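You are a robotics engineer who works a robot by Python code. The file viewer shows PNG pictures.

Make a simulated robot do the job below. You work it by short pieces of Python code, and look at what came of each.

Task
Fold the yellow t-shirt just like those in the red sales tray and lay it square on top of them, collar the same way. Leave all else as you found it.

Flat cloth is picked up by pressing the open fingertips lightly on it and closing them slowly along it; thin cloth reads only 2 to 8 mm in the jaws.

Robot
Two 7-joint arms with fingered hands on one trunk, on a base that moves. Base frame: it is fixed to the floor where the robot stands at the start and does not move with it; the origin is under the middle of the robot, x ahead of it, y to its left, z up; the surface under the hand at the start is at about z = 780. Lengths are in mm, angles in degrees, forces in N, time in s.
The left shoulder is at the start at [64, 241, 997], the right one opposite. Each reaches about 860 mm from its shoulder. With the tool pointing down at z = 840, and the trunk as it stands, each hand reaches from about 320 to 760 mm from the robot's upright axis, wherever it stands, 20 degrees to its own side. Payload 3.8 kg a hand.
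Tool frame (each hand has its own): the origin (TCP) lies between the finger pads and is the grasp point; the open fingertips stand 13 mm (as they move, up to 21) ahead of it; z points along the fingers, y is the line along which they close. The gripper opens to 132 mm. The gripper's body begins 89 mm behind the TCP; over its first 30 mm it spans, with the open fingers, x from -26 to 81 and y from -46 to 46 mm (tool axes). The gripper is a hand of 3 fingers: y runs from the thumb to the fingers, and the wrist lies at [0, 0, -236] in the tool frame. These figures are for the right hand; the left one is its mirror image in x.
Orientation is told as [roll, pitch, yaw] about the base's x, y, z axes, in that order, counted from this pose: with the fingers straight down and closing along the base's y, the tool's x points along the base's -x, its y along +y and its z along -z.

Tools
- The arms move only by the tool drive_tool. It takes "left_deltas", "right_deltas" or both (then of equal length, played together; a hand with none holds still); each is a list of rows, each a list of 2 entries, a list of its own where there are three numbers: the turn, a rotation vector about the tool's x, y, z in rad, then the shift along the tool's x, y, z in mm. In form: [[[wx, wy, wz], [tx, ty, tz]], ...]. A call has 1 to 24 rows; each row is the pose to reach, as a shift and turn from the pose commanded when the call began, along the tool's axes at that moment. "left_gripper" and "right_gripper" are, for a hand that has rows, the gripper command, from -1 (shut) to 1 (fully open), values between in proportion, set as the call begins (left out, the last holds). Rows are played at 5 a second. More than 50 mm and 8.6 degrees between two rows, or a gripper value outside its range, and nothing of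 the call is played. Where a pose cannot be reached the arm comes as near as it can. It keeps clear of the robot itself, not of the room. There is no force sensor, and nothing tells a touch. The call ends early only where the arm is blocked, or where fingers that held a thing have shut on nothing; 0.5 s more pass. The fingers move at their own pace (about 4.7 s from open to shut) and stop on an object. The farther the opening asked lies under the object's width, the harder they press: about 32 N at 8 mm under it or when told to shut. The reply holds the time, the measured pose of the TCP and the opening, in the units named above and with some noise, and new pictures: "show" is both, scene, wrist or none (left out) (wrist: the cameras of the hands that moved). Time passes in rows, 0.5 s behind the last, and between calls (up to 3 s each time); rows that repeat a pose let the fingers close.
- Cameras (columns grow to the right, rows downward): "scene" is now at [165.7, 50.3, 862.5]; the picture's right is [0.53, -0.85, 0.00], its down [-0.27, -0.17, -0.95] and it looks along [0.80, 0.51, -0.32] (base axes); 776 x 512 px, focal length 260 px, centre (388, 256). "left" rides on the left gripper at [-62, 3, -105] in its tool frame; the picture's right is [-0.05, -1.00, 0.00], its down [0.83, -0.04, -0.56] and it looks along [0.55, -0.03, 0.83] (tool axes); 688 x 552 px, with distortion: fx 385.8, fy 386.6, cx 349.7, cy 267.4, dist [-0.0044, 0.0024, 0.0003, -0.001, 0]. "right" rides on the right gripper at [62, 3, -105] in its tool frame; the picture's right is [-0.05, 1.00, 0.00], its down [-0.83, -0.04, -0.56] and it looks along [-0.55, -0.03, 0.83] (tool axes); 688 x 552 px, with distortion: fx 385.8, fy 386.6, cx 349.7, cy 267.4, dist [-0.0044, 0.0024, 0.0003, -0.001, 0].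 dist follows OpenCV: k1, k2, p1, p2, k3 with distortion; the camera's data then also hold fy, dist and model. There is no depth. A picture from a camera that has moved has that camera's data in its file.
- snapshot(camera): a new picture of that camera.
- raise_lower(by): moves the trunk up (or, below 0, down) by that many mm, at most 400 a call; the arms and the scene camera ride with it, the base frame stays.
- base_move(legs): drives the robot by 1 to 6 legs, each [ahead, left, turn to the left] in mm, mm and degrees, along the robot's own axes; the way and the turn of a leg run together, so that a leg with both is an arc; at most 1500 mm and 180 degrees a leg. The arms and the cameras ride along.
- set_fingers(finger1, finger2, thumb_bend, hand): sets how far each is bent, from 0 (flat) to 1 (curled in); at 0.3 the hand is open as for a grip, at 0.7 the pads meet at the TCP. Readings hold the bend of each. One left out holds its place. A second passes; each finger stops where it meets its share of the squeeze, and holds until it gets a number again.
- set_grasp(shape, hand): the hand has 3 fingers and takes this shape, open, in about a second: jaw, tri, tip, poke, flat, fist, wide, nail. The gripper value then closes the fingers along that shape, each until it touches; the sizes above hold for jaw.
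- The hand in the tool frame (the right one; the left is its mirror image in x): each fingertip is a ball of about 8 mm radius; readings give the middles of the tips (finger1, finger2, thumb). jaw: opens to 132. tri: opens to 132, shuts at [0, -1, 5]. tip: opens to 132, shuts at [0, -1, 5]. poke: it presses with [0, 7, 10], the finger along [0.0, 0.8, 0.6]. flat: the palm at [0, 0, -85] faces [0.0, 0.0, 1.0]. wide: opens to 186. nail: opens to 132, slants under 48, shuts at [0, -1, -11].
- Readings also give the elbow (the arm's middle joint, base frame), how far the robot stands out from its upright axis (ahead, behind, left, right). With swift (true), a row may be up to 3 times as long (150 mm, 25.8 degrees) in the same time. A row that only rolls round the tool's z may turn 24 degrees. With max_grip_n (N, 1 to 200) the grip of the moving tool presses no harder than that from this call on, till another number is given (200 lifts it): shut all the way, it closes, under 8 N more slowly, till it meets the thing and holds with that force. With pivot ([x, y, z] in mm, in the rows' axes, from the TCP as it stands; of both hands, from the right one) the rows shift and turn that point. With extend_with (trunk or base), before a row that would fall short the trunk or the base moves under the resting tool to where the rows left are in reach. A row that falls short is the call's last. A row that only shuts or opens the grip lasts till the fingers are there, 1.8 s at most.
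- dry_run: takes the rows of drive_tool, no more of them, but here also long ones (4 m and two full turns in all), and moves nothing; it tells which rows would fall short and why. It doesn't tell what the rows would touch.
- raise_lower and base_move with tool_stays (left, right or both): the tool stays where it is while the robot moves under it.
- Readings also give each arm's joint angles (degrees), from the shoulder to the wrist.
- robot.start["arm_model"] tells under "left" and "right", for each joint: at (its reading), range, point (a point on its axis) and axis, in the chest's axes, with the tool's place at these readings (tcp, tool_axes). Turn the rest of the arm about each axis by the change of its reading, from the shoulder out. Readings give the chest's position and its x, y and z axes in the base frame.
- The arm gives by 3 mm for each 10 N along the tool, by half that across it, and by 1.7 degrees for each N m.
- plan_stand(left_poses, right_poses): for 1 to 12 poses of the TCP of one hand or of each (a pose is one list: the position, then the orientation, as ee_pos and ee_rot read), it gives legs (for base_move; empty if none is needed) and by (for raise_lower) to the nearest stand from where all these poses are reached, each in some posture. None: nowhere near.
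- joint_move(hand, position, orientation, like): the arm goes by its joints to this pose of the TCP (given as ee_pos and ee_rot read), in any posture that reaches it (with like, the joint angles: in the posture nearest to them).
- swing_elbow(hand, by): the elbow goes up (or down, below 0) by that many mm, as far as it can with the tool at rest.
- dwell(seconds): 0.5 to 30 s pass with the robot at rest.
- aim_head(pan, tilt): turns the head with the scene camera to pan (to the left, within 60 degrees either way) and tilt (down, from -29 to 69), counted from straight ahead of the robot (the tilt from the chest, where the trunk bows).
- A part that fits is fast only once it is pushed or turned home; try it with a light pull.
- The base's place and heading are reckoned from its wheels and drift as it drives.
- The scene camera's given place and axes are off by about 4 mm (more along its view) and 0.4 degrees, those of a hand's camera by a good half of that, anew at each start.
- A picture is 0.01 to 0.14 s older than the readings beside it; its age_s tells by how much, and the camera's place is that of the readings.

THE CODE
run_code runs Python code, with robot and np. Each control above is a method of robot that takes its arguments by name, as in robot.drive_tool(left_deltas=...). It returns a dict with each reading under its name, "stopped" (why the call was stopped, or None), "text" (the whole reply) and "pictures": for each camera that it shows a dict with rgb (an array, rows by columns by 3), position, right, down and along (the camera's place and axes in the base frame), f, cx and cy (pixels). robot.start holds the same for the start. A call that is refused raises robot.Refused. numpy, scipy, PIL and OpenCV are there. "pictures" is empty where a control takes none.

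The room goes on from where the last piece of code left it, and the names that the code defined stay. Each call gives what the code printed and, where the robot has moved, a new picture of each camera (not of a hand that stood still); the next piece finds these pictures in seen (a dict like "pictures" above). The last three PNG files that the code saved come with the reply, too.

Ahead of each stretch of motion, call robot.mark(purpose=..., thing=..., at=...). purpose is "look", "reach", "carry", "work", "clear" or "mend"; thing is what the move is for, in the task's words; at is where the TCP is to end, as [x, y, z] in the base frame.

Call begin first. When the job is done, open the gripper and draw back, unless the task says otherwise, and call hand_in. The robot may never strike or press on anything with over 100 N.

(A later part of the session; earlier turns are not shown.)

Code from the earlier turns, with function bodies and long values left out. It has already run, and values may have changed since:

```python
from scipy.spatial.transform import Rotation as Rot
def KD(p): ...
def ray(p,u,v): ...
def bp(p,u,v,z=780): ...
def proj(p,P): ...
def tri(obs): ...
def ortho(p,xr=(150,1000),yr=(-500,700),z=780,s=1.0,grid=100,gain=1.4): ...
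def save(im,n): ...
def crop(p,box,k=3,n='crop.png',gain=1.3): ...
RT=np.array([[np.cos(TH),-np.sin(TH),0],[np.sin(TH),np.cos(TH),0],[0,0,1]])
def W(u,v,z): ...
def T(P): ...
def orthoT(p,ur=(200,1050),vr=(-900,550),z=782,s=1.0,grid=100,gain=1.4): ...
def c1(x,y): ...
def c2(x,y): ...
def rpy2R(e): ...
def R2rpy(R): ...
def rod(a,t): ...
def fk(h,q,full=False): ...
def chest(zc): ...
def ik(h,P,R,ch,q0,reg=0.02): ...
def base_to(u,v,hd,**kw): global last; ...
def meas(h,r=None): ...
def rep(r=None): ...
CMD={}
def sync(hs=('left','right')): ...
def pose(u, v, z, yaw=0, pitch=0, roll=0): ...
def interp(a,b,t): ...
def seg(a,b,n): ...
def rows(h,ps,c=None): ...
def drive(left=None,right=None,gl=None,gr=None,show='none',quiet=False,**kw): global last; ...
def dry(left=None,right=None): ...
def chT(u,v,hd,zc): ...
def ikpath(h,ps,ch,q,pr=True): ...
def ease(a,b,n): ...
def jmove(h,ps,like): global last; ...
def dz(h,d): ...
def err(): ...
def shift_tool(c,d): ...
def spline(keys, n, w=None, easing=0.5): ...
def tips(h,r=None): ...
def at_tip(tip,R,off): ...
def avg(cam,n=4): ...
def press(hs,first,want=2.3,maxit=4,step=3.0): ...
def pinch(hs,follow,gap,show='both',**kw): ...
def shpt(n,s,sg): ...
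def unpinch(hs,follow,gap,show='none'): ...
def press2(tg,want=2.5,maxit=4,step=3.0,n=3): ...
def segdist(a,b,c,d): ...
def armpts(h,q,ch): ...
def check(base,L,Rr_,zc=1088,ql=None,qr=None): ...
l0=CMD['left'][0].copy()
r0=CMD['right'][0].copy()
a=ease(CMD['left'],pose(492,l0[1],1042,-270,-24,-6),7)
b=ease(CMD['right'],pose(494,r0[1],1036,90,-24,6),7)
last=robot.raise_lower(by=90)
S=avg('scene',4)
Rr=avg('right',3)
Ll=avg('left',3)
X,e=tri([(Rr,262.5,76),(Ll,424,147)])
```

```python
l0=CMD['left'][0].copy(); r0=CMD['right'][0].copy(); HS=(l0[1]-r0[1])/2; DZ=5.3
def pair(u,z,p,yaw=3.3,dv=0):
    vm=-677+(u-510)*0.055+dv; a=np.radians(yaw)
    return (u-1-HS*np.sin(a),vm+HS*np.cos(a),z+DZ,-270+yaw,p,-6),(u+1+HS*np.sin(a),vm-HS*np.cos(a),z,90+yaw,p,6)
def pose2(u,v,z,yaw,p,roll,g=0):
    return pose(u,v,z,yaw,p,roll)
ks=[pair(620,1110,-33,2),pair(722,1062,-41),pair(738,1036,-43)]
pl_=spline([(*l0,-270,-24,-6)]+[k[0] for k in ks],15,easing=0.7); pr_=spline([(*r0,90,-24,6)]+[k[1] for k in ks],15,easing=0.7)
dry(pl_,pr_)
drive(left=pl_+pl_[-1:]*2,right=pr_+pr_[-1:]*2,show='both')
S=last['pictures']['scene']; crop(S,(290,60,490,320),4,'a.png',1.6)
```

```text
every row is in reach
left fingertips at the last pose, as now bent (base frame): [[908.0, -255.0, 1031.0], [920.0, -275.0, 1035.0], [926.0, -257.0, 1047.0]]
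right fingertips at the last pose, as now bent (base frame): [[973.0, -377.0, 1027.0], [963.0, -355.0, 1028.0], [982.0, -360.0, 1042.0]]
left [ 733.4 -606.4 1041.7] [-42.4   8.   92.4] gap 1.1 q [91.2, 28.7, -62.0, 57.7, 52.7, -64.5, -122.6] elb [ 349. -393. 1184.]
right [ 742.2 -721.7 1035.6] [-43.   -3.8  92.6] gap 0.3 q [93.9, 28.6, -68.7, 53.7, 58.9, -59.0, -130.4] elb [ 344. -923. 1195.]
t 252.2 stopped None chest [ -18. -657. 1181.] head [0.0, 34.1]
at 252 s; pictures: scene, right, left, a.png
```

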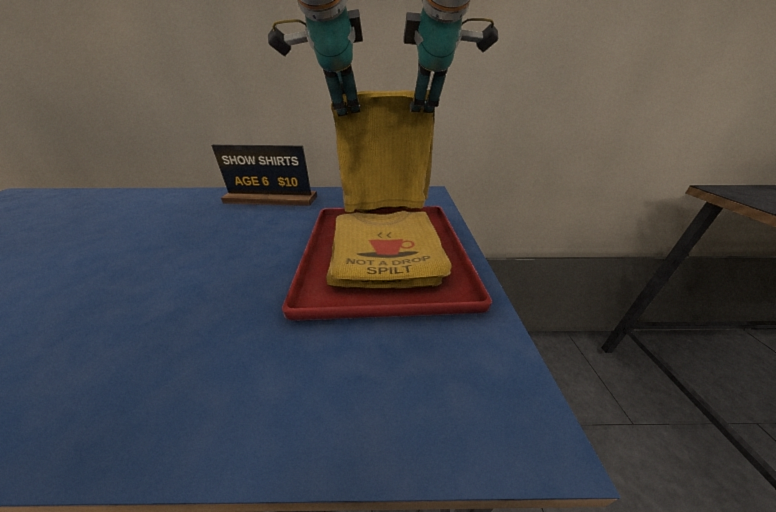

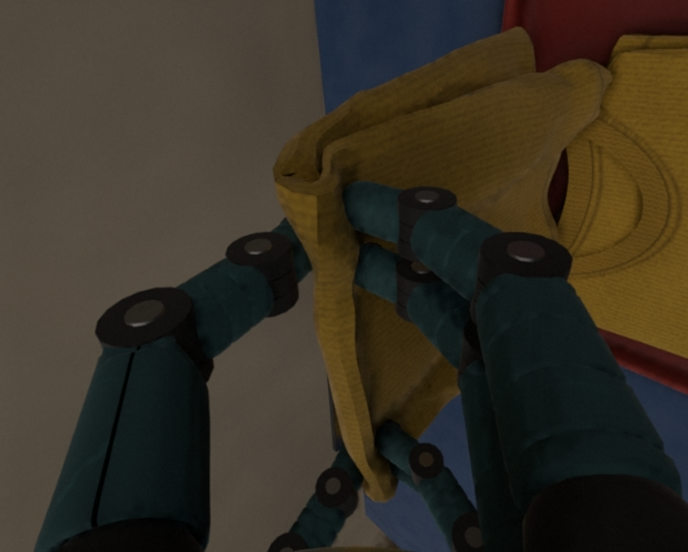

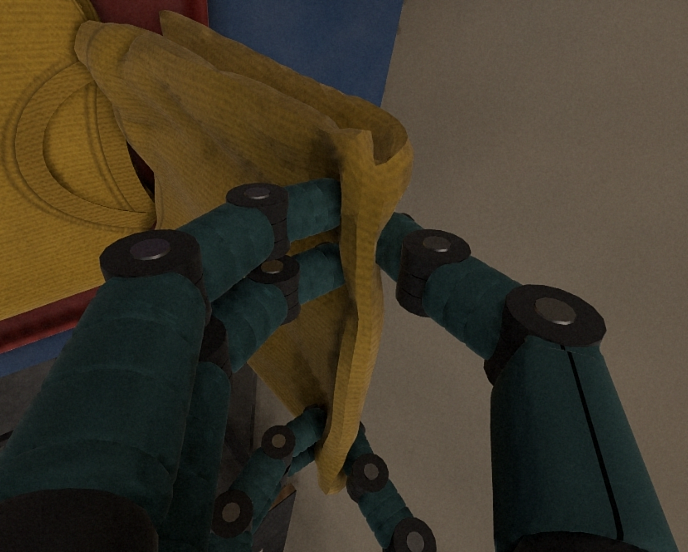

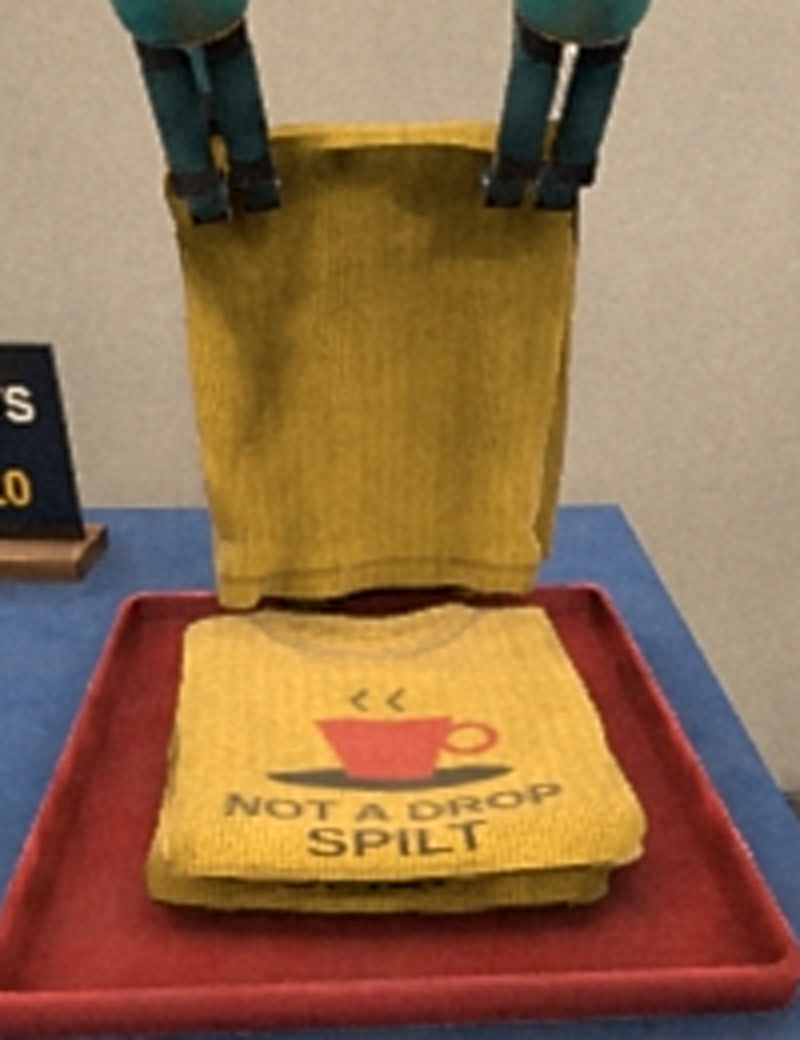

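```python
S=avg('scene',4); S10=S
save(orthoT(S,ur=(420,860),vr=(-840,-440),z=815,s=2.2,grid=50,gain=1.5),'a.png')
def bpu(p,uu,vv,u):
    d=RT.T@ray(p,uu,vv); o=T(p['position']); return (o+d*(u-o[0])/d[0]).round(1)
print(T(S['position']))
print('top',bpu(S,331.5,106,740),bpu(S,434.5,106,745))
print('hem',bpu(S,344,210,715),bpu(S,423,208,720),'collar half',bpu(S,428.5,199,765))
print('stack far',T(bp(S,336,216,812)),T(bp(S,426,211.5,812)))
crop(S,(320,180,450,240),10,'b.png',1.7)
```

```text
[ 195.29 -659.58 1057.8 ]
top [ 740.  -562.6 1018.9] [ 745.  -750.8 1018.4]
hem [ 715.  -570.3  826.4] [ 720.  -740.9  828. ] collar half [ 765.  -758.9  830.6]
stack far [ 715.73 -551.4   812.  ] [ 737.16 -751.03  812.  ]
at 253 s; pictures: a.png, b.png
```

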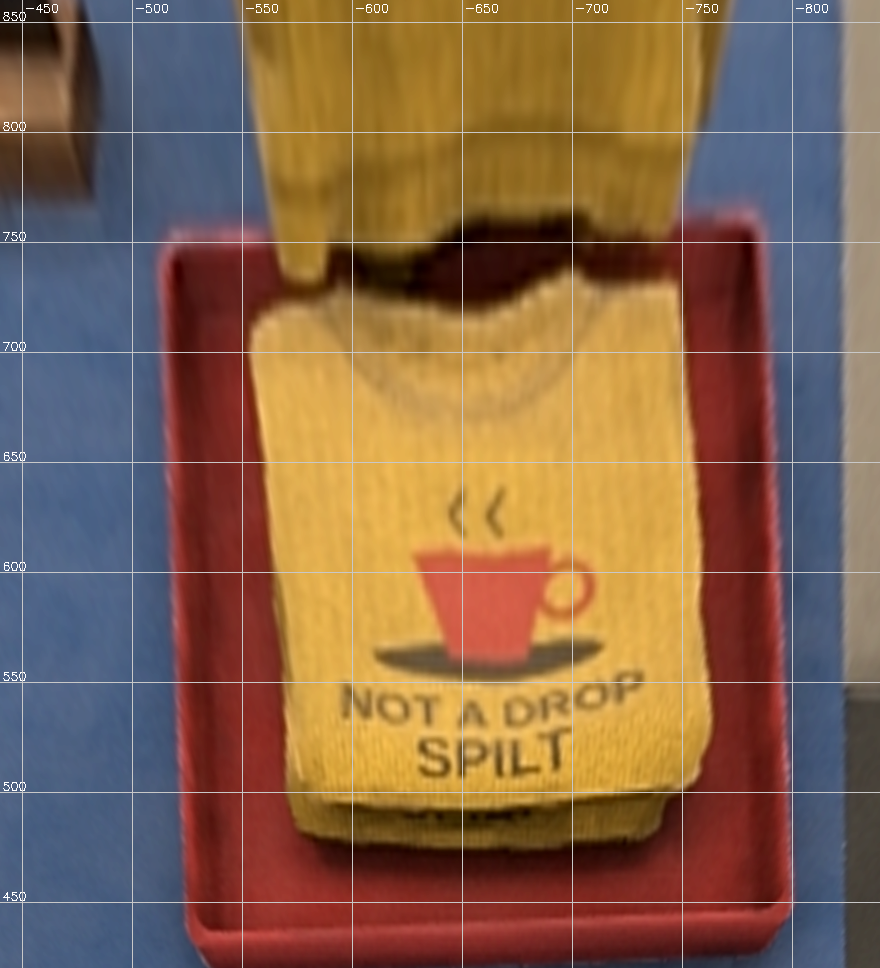

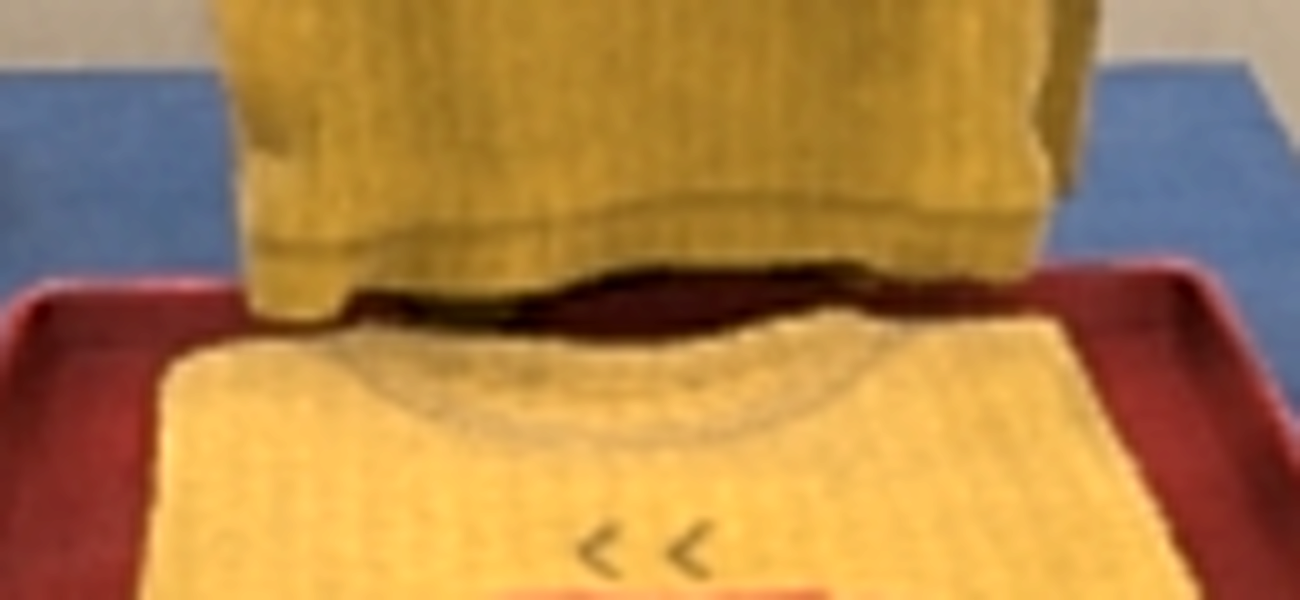

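```python
def pr(u,z,p): return pair(u,z,p,3.6,4.5+5*(u-508)/230)
k0=pair(738,1036,-43); ks=[k0,pr(727,1023,-44),pr(686,1015,-46),pr(636,990,-50),pr(586,945,-54)]
w=[0,3,6.5,11,16]
pl_=spline([k[0] for k in ks],16,w,easing=0.2); pr_=spline([k[1] for k in ks],16,w,easing=0.2)
drive(left=pl_,right=pr_,show='both',quiet=True); err()
S=last['pictures']['scene']; crop(S,(290,100,490,320),5,'a.png',1.6)
```

```text
left z 950.8 dev [-0.5  0.3  0.5] rot [ 0.  -0.1  0.2] gap 1.1 [[-11.6, 7.0, 5.1], [11.9, 6.6, 6.2], [0.1, -13.6, 5.1]]
  right z 945.1 dev [-0.1  0.6  0.1] rot [ 0.2 -0.1  0.1] gap 0.3 [[12.7, 4.7, 5.4], [-11.6, 4.6, 5.8], [0.2, -16.1, 4.4]]
at 257 s; pictures: scene, right, left, a.png
```

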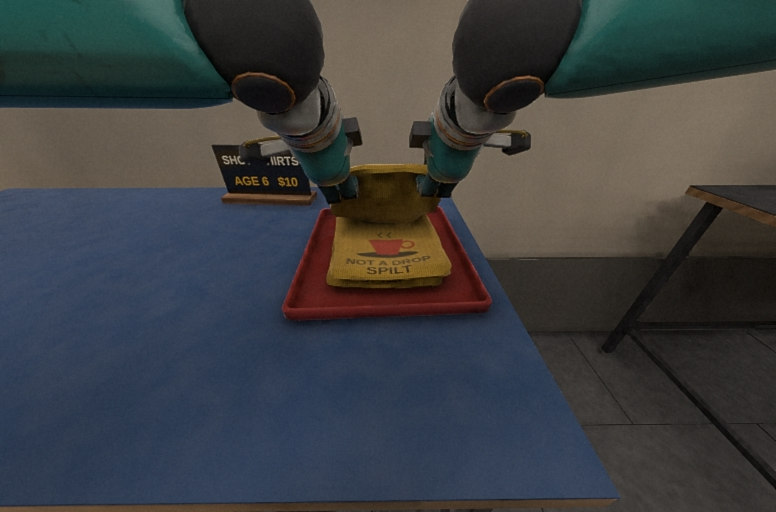

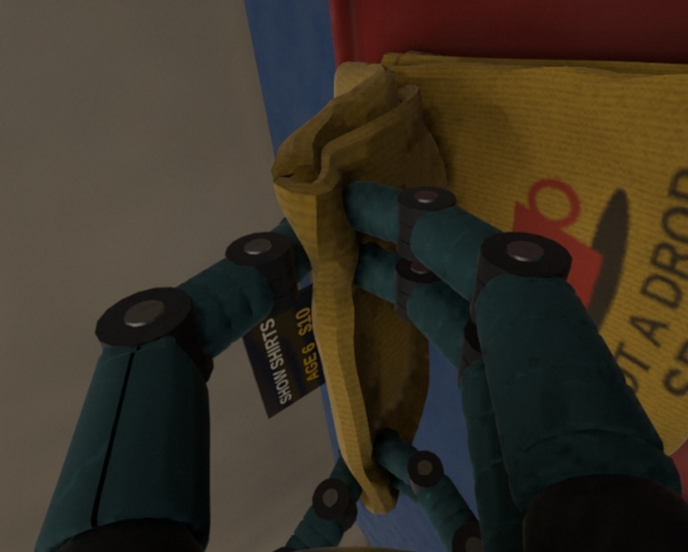

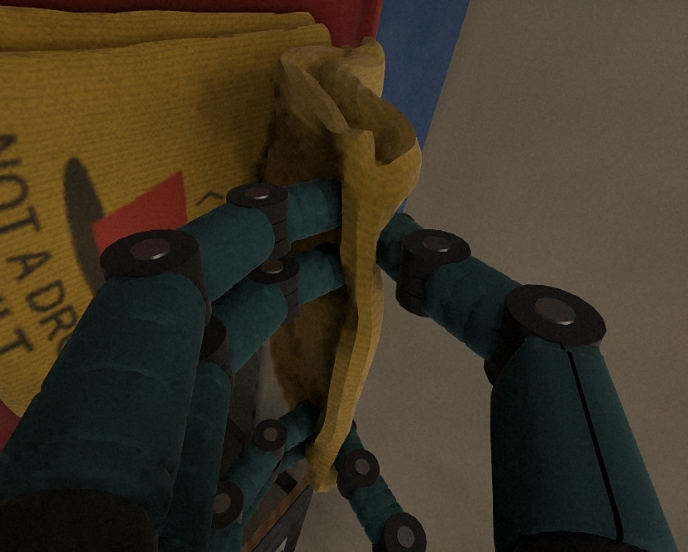

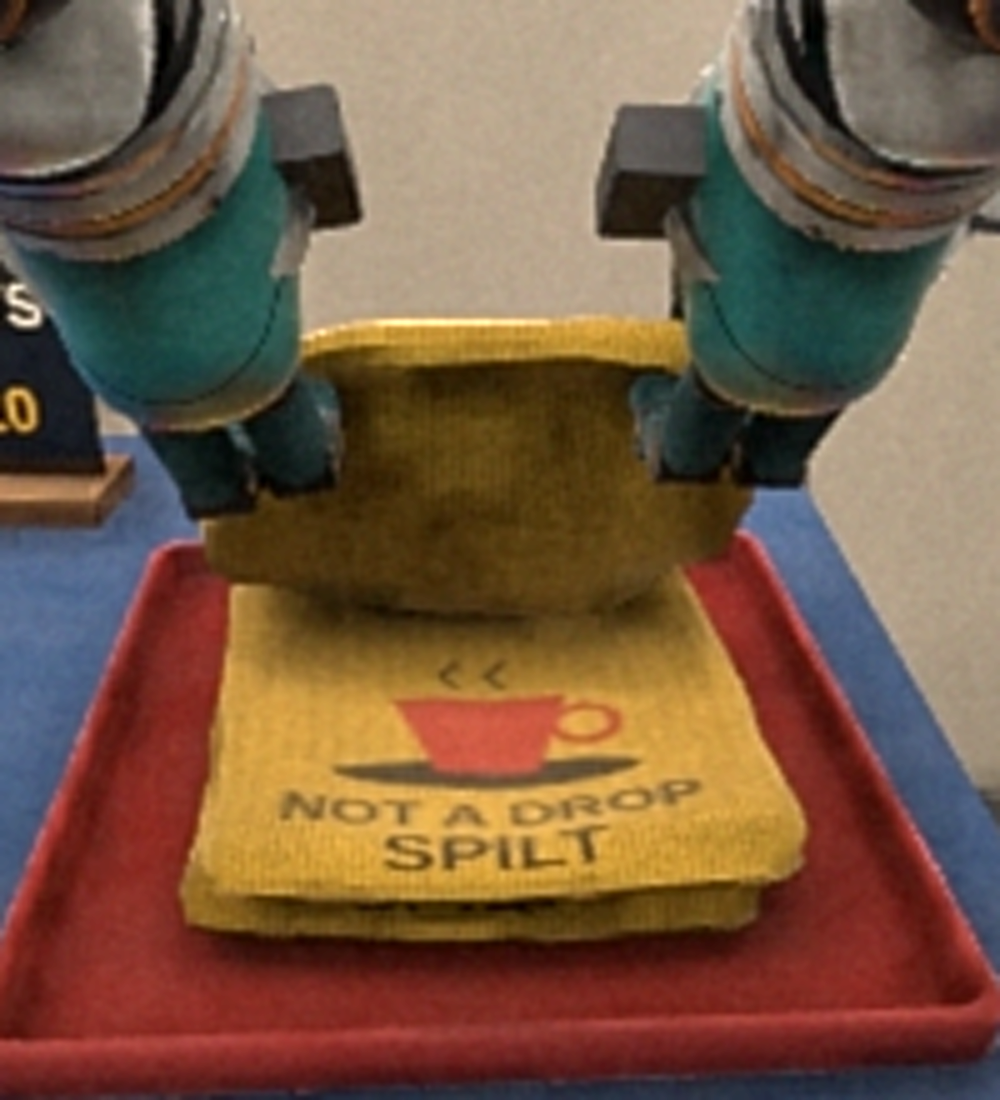

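```python
ks=[pr(586,945,-54),pr(540,895,-57),pr(510,852,-60)]
pl_=spline([k[0] for k in ks],10,easing=0.5); pr_=spline([k[1] for k in ks],10,easing=0.5)
dry(pl_,pr_)
drive(left=pl_,right=pr_,show='both'); 
S=avg('scene',3); crop(S,(290,170,490,330),6,'a.png',1.6)
save(orthoT(S,ur=(420,860),vr=(-840,-440),z=838,s=2.2,grid=50,gain=1.5),'b.png')
```

```text
every row is in reach
left fingertips at the last pose, as now bent (base frame): [[704.0, -352.0, 847.0], [716.0, -373.0, 851.0], [718.0, -356.0, 867.0]]
right fingertips at the last pose, as now bent (base frame): [[770.0, -474.0, 845.0], [760.0, -452.0, 845.0], [774.0, -460.0, 863.0]]
left [ 505.3 -614.4  857.9] [-59.8   9.   91.7] gap 1.1 q [61.7, 35.2, -81.6, 112.4, -3.7, -84.7, -73.3] elb [ 286. -309. 1033.]
right [ 514.6 -729.6  852.4] [-59.9  -2.8  91.9] gap 0.3 q [65.9, 39.4, -86.8, 112.4, -1.8, -80.2, -75.7] elb [  287. -1026.  1060.]
t 259.6 stopped None chest [ -18. -657. 1182.] head [0.0, 34.1]
at 260 s; pictures: scene, right, left, a.png, b.png
```

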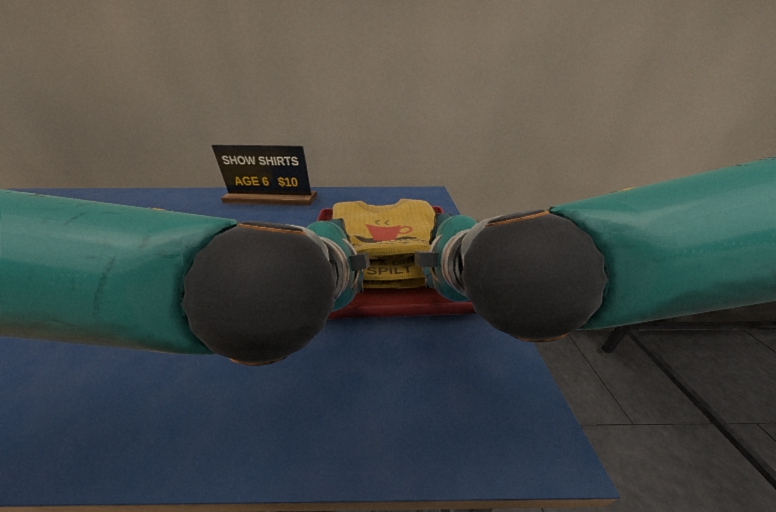

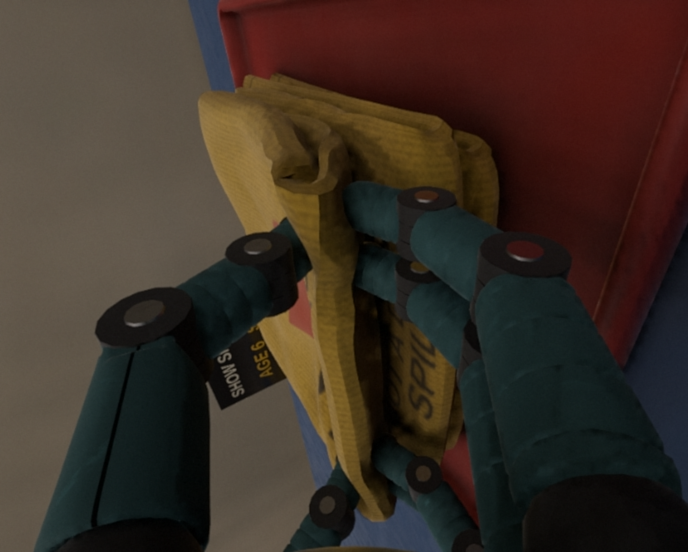

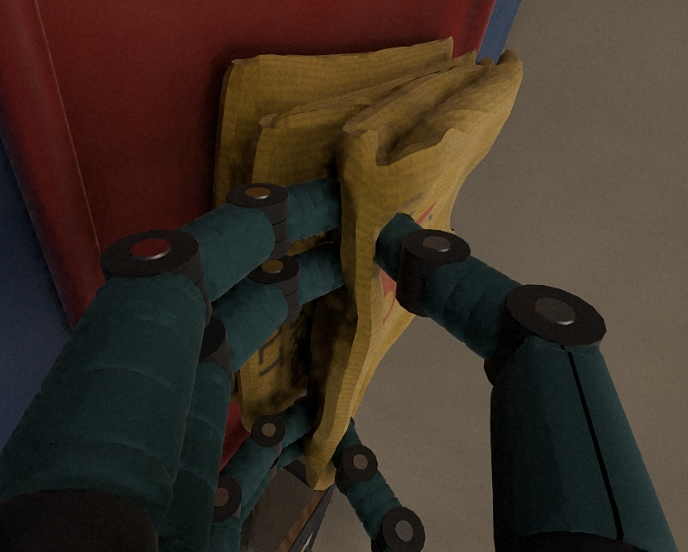

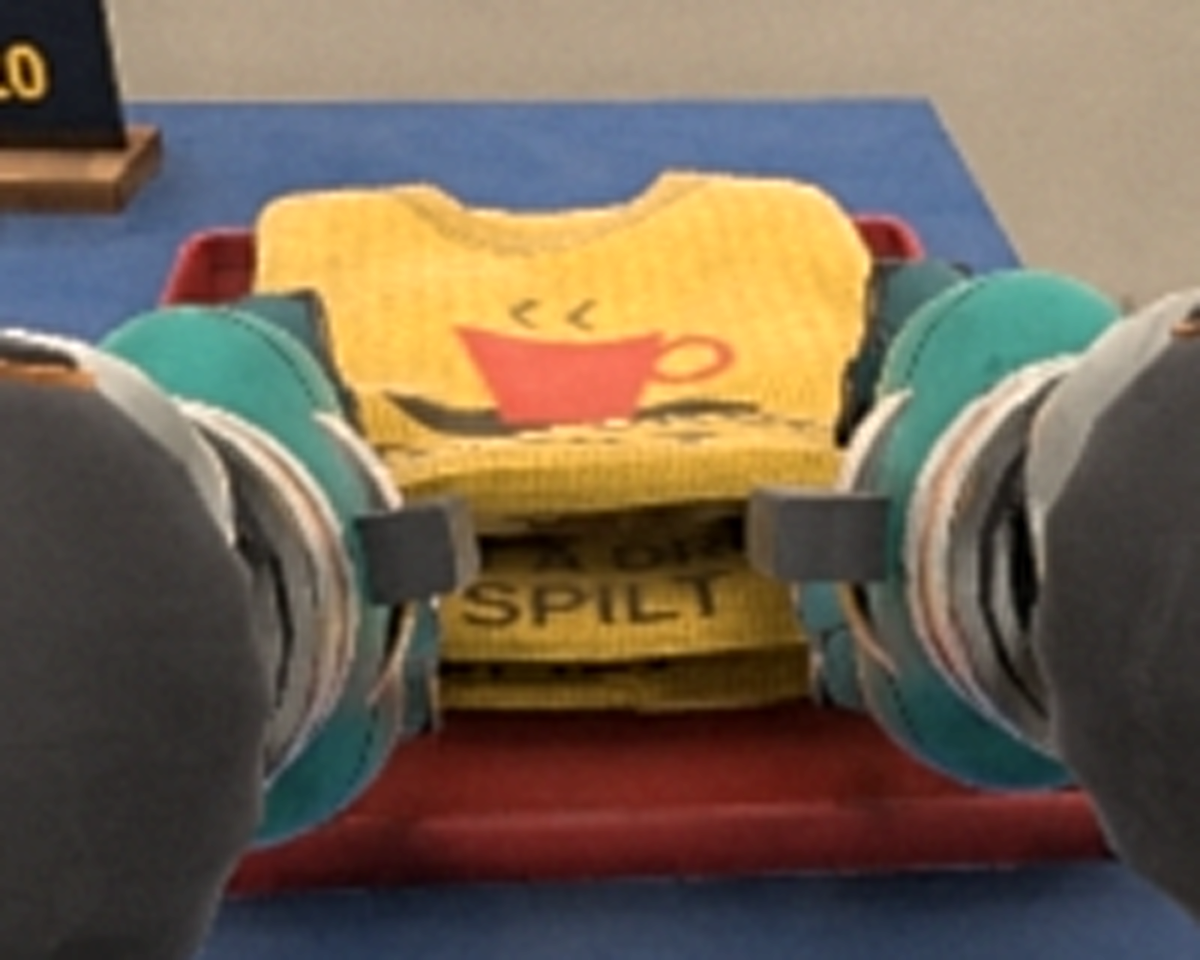

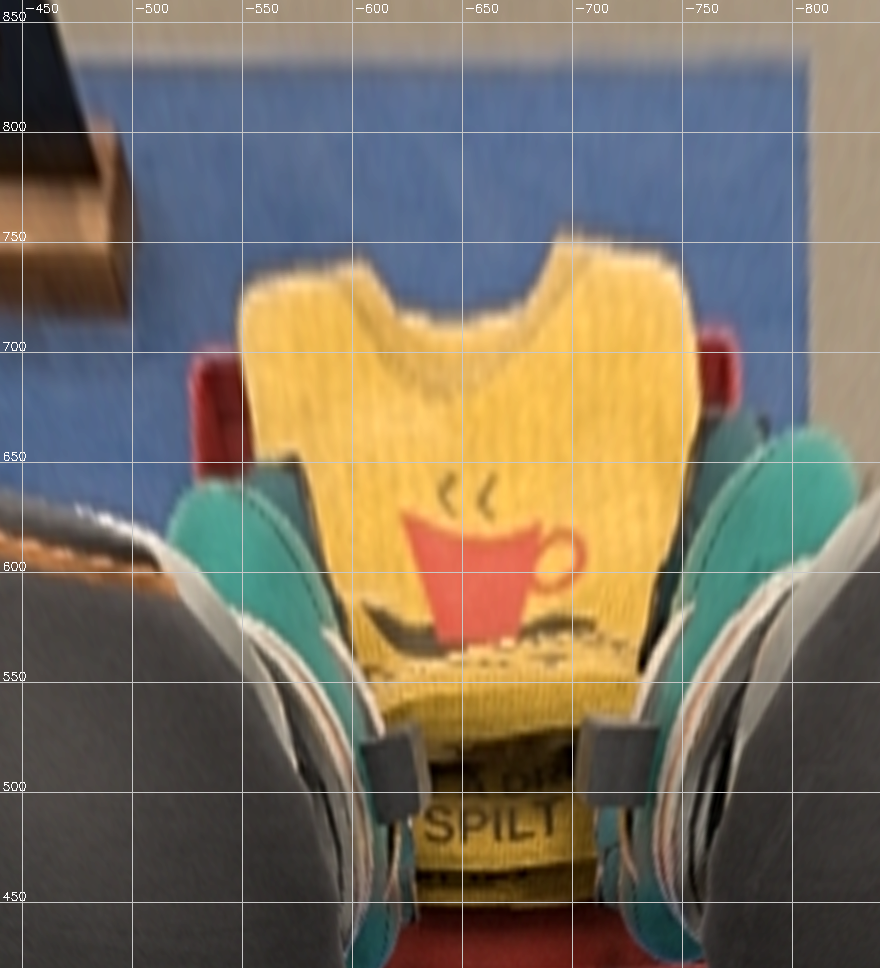

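```python
k=pr(508,845,-61)
drive(left=seg(CMD['left'],pose(*k[0]),3),right=seg(CMD['right'],pose(*k[1]),3),quiet=True)
robot.mark(purpose="clear",thing="folded yellow t-shirt on the stack",at=W(470,-790,950).tolist())
drive(left=seg(CMD['left'],shift_tool(CMD['left'],[0,-10,0]),5),right=seg(CMD['right'],shift_tool(CMD['right'],[0,-10,0]),5),gl=26,gr=26,quiet=True,max_grip_n=200)
l0=CMD['left'][0].copy(); r0=CMD['right'][0].copy(); print(l0,r0); w=[0,5,9,17]
pl_=spline([(*l0,-266.4,-61,-6),(l0[0]-42,l0[1]+3,l0[2]+2,-266.4,-58,-6),(l0[0]-62,l0[1]+25,l0[2]+30,-262,-48,-6),(470,-535,965,-235,-15,-6)],17,w,easing=0.2)
pr_=spline([(*r0,93.6,-61,6),(r0[0]-42,r0[1]-5,r0[2]+2,93.6,-58,6),(r0[0]-64,r0[1]-28,r0[2]+30,88,-48,6),(475,-800,960,58,-15,6)],17,w,easing=0.2)
print(max(np.degrees(Rot.from_matrix(a[1].T@b[1]).magnitude()) for a,b in zip([CMD['left']]+pl_,pl_)))
dry(pl_,pr_)
```

```text
[ 508.2  -613.16  858.92] [ 517.48 -730.81  853.75]
5.8578827799648066
every row is in reach
left fingertips at the last pose, as now bent (base frame): [[627.0, -311.0, 957.0], [647.0, -323.0, 963.0], [651.0, -291.0, 966.0]]
right fingertips at the last pose, as now bent (base frame): [[732.0, -550.0, 948.0], [734.0, -527.0, 954.0], [777.0, -547.0, 960.0]]
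at 263 s; pictures: scene, right, left
```

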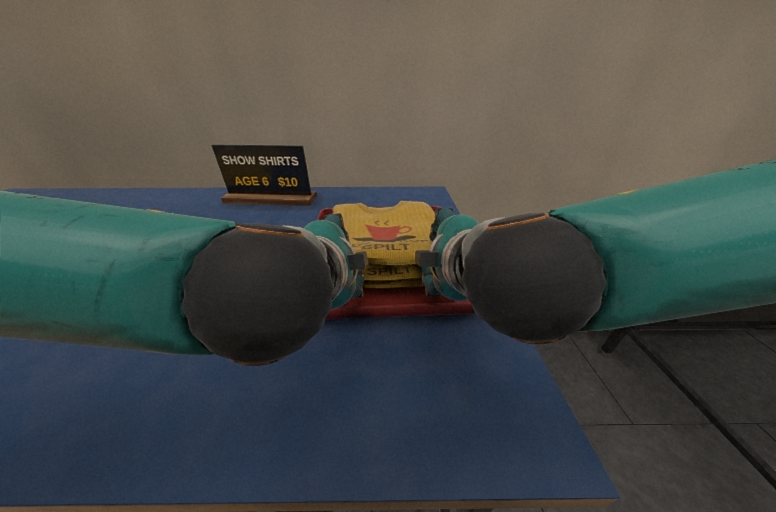

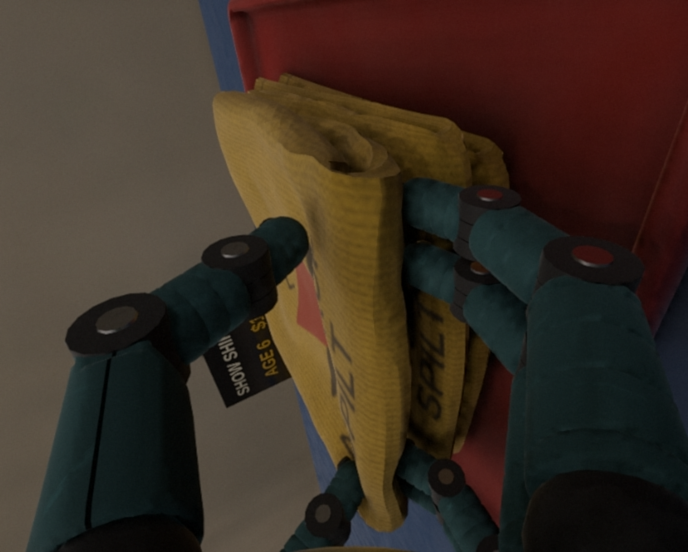

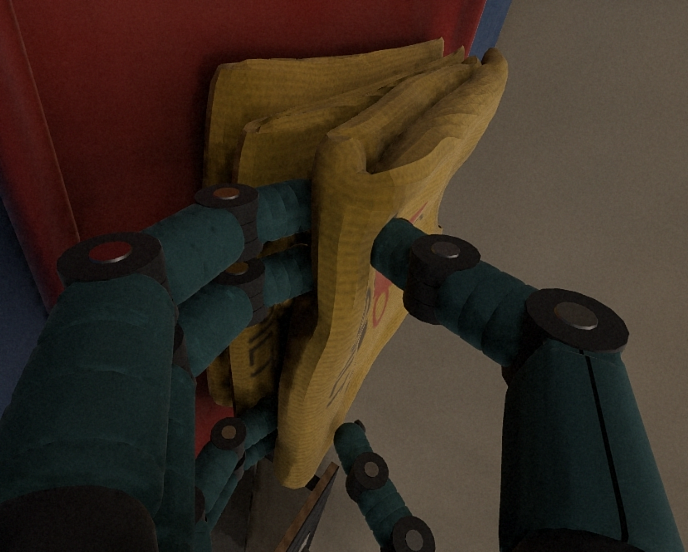

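```python
drive(left=pl_,right=pr_,show='none')
S=avg('scene',4); Ll=avg('left',3); Rr=avg('right',3)
crop(S,(290,180,490,330),6,'a.png',1.6)
save(np.hstack([orthoT(S10,ur=(420,820),vr=(-810,-500),z=815,s=2.2,grid=50,gain=1.5),orthoT(S,ur=(420,820),vr=(-810,-500),z=840,s=2.2,grid=50,gain=1.5)]),'b.png')
```

```text
left [ 469.4 -535.2  965.9] [ -8.9  13.4 124.7] gap 25.7 q [68.2, 49.5, -47.0, 112.3, 68.5, -95.5, -75.0] elb [ 290. -248. 1115.]
right [ 475.  -799.   959.7] [ -9.5 -12.7  58.3] gap 25.9 q [76.6, 56.4, -60.2, 111.0, 74.8, -84.0, -78.2] elb [  280. -1088.  1165.]
t 266.9 stopped None chest [ -18. -657. 1181.] head [0.0, 34.1]
at 267 s; pictures: scene, right, left, a.png, b.png
```

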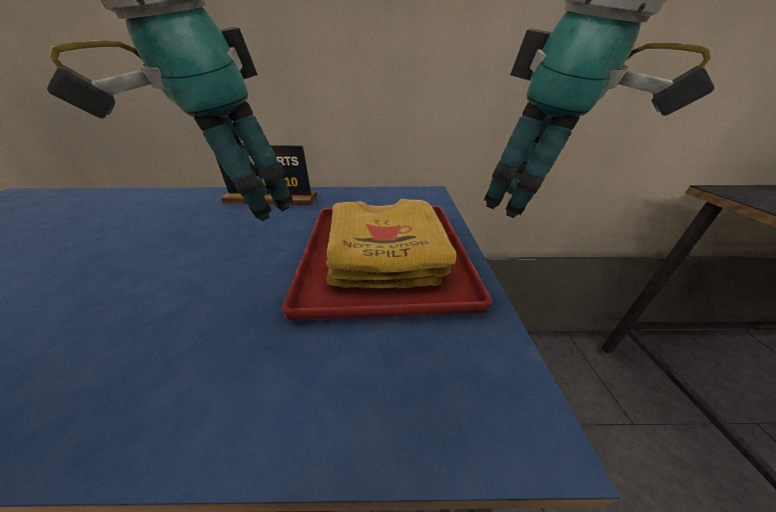

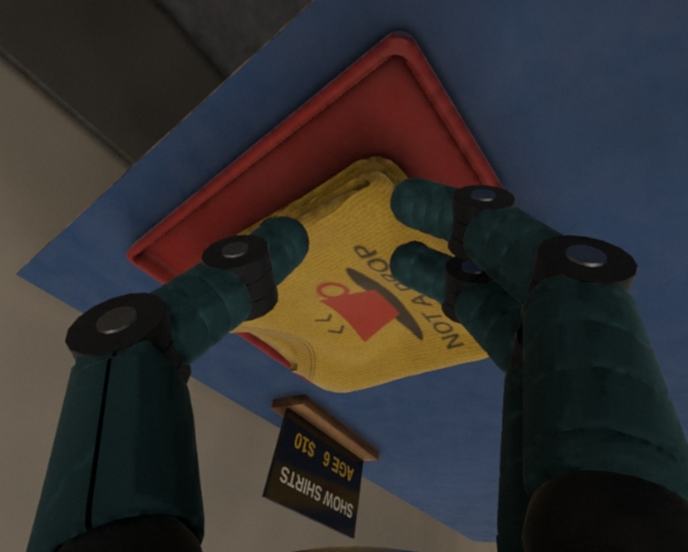

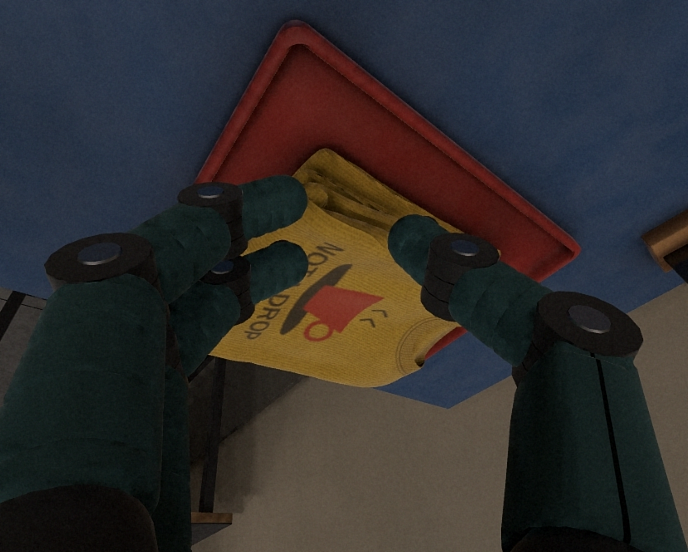

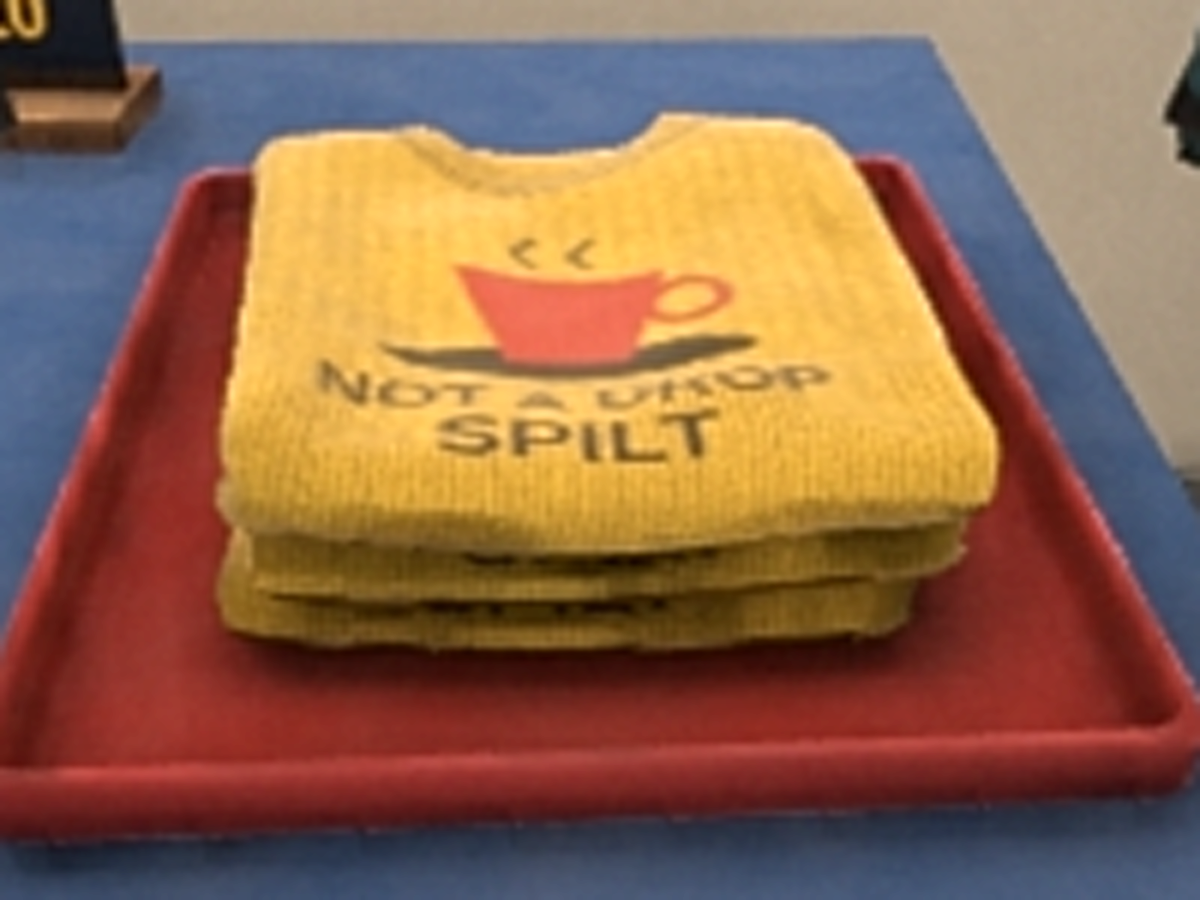

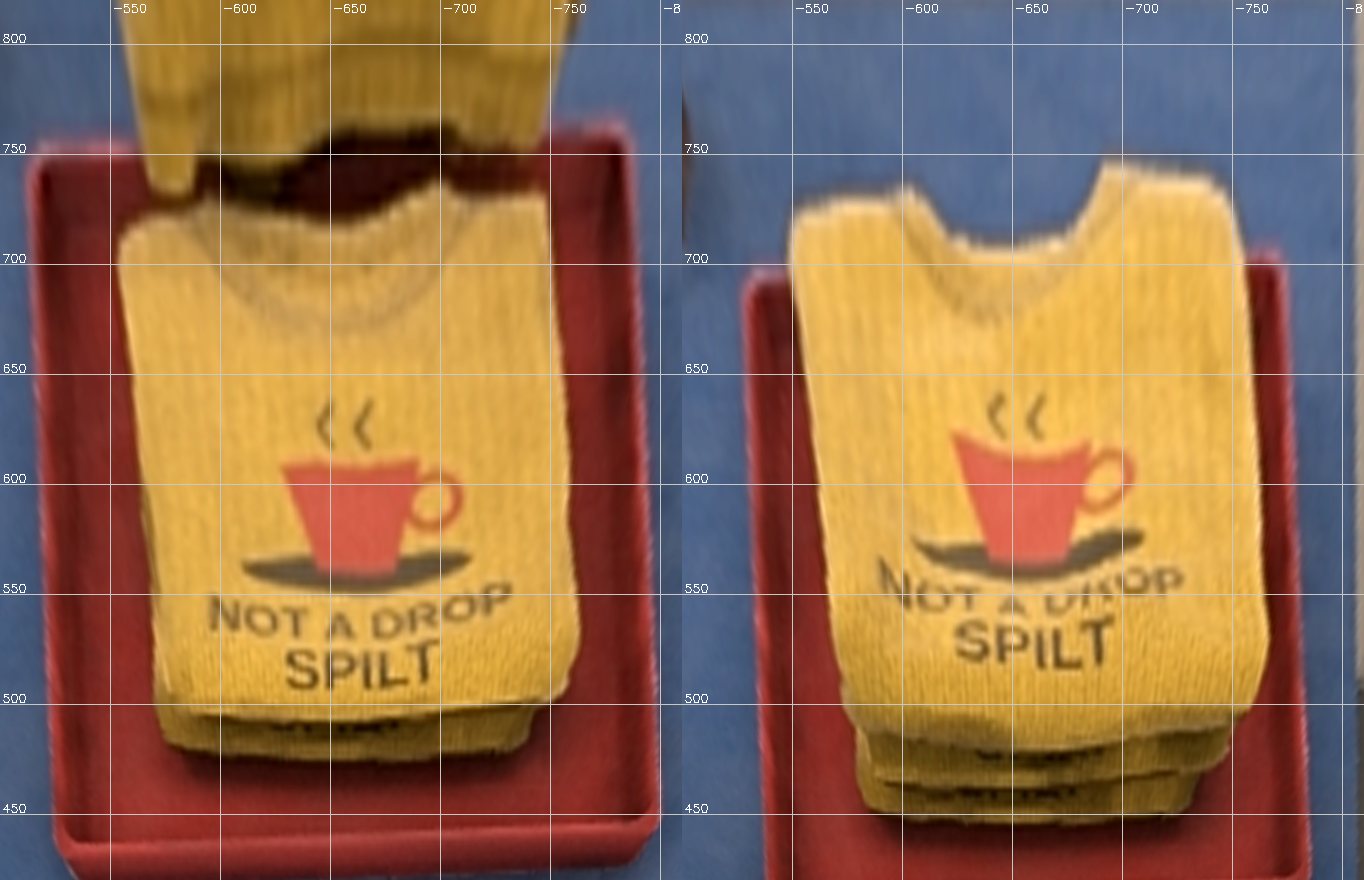

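```python
import inspect
r = robot.snapshot(camera="scene")
print(r["text"][:1500])
from PIL import Image
p = r["pictures"]["scene"]
Image.fromarray(p["rgb"]).resize((1552,1024), Image.LANCZOS).save("chk_scene.png")
rl = robot.snapshot(camera="left"); rr = robot.snapshot(camera="right")
Image.fromarray(rl["pictures"]["left"]["rgb"]).save("chk_l.png")
Image.fromarray(rr["pictures"]["right"]["rgb"]).save("chk_r.png")
```

```text
taken
at 267 s; pictures: chk_scene.png, chk_l.png, chk_r.png
```

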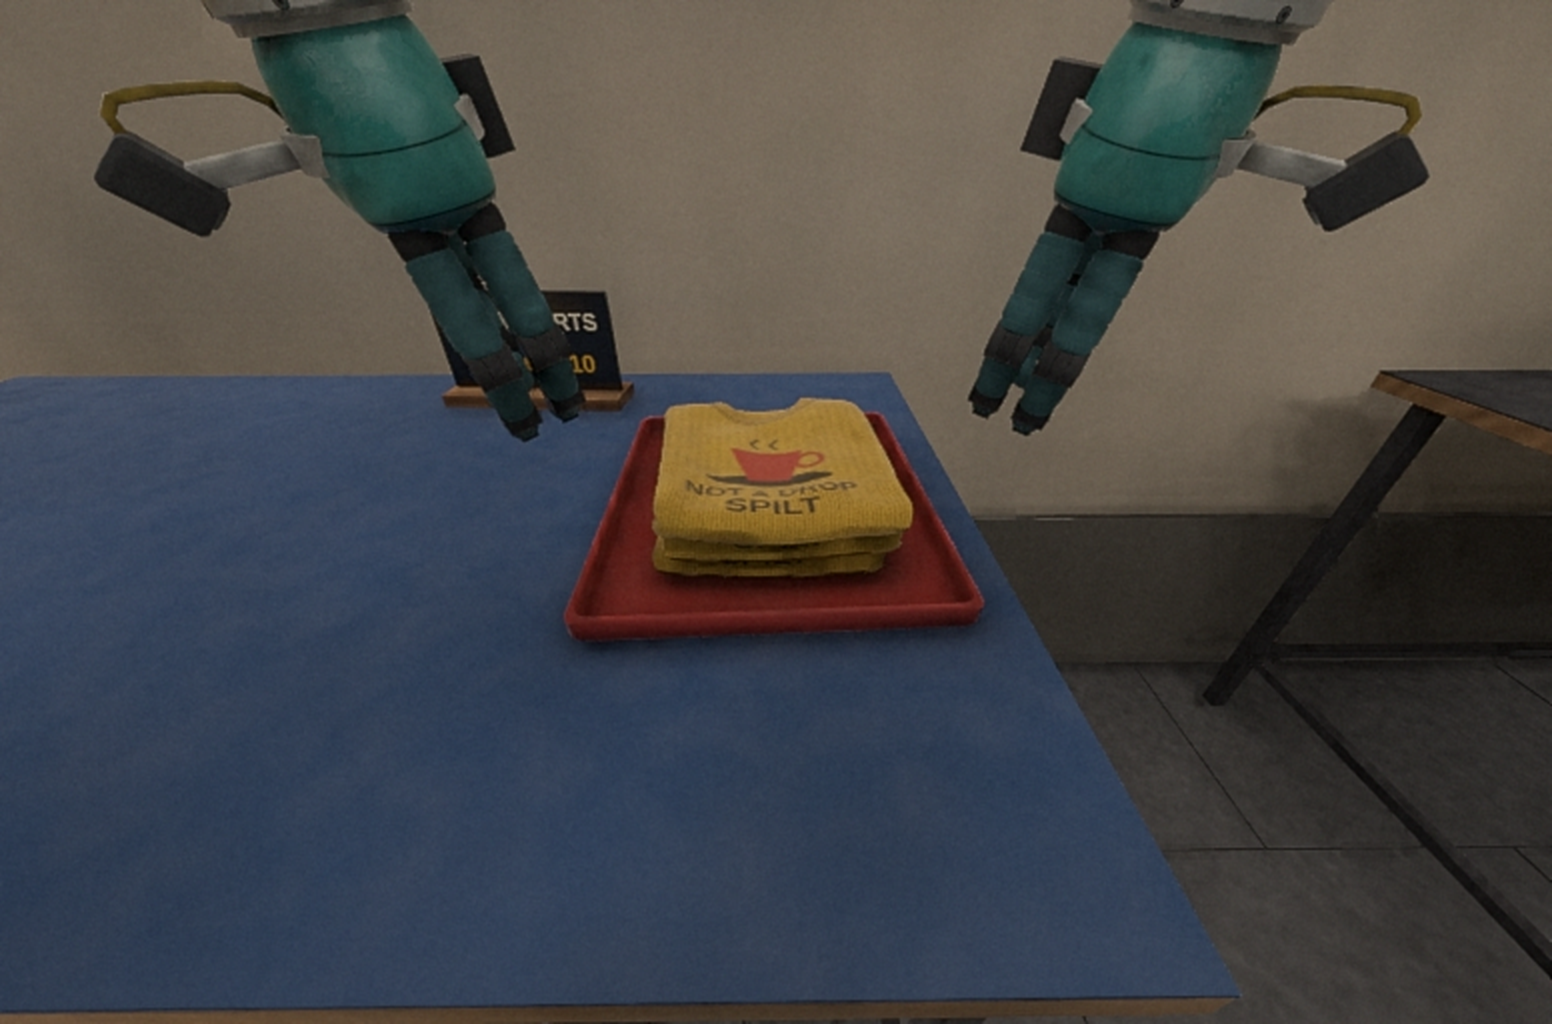

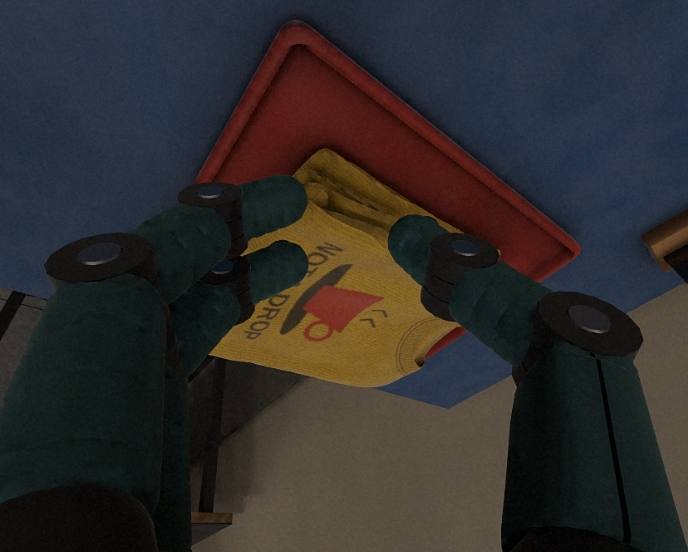

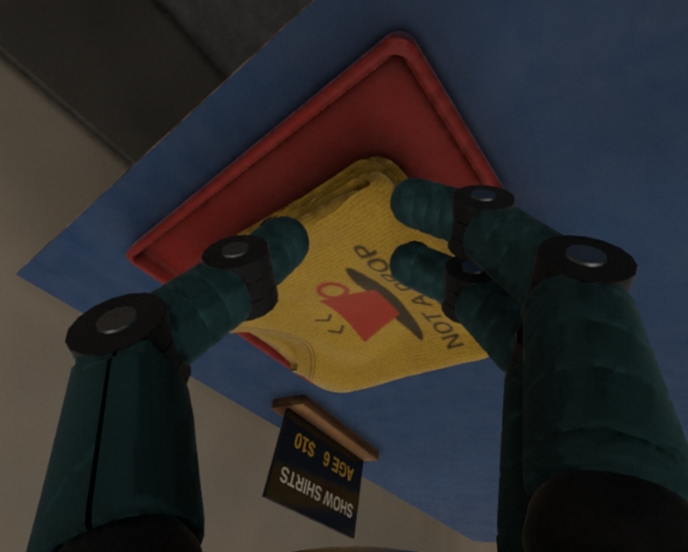

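```python
n=19
L=ease(CMD['left'],pose(440,-490,1000,-225,-10,-6),n)
R=ease(CMD['right'],pose(445,-840,995,48,-10,6),n)
print(dry(L,R))
```

```text
every row is in reach
left fingertips at the last pose, as now bent (base frame): [[581.0, -289.0, 992.0], [603.0, -298.0, 997.0], [607.0, -253.0, 997.0]]
right fingertips at the last pose, as now bent (base frame): [[720.0, -596.0, 987.0], [727.0, -574.0, 991.0], [764.0, -599.0, 992.0]]
None
at 267 s; pictures: scene
```

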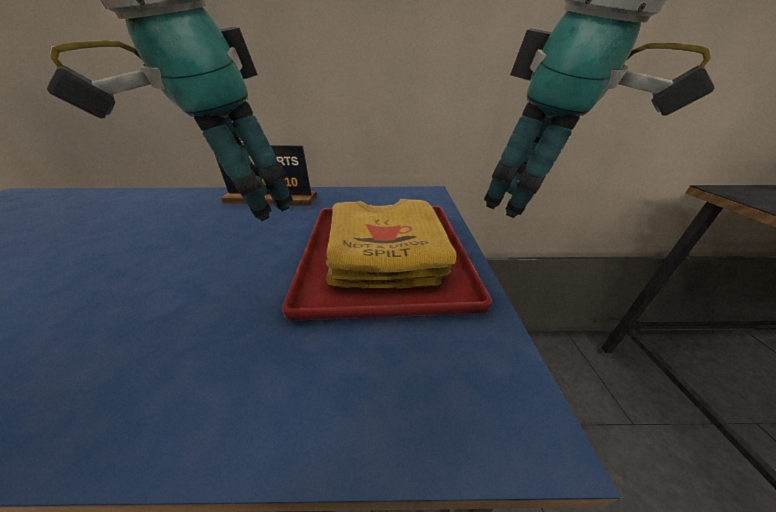

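```python
robot.mark(purpose="clear", thing="yellow t-shirt", at=[float(x) for x in W(445,-840,995)])
r=drive(left=L,right=R,gl=132,gr=132,show='both')
p=avg('scene',4)
try:
    im=p['rgb']
except Exception:
    im=p
Image.fromarray(np.clip(np.asarray(im,float)[170:340,260:520]*1.4,0,255).astype(np.uint8)).resize((1300,850),Image.LANCZOS).save('final_crop.png')
```

```text
left [ 440.5 -489.7 1000.5] [ -2.8  11.1 135.5] gap 131.2 q [67.0, 56.7, -40.2, 115.5, 79.5, -100.5, -67.5] elb [ 270. -216. 1134.]
right [ 444.9 -839.   994.9] [ -3.3 -11.3  48. ] gap 132.0 q [76.2, 64.3, -55.0, 114.5, 85.2, -87.8, -72.6] elb [  254. -1121.  1186.]
t 271.2 stopped None chest [ -18. -657. 1181.] head [0.0, 34.1]
at 271 s; pictures: scene, right, left, final_crop.png
```

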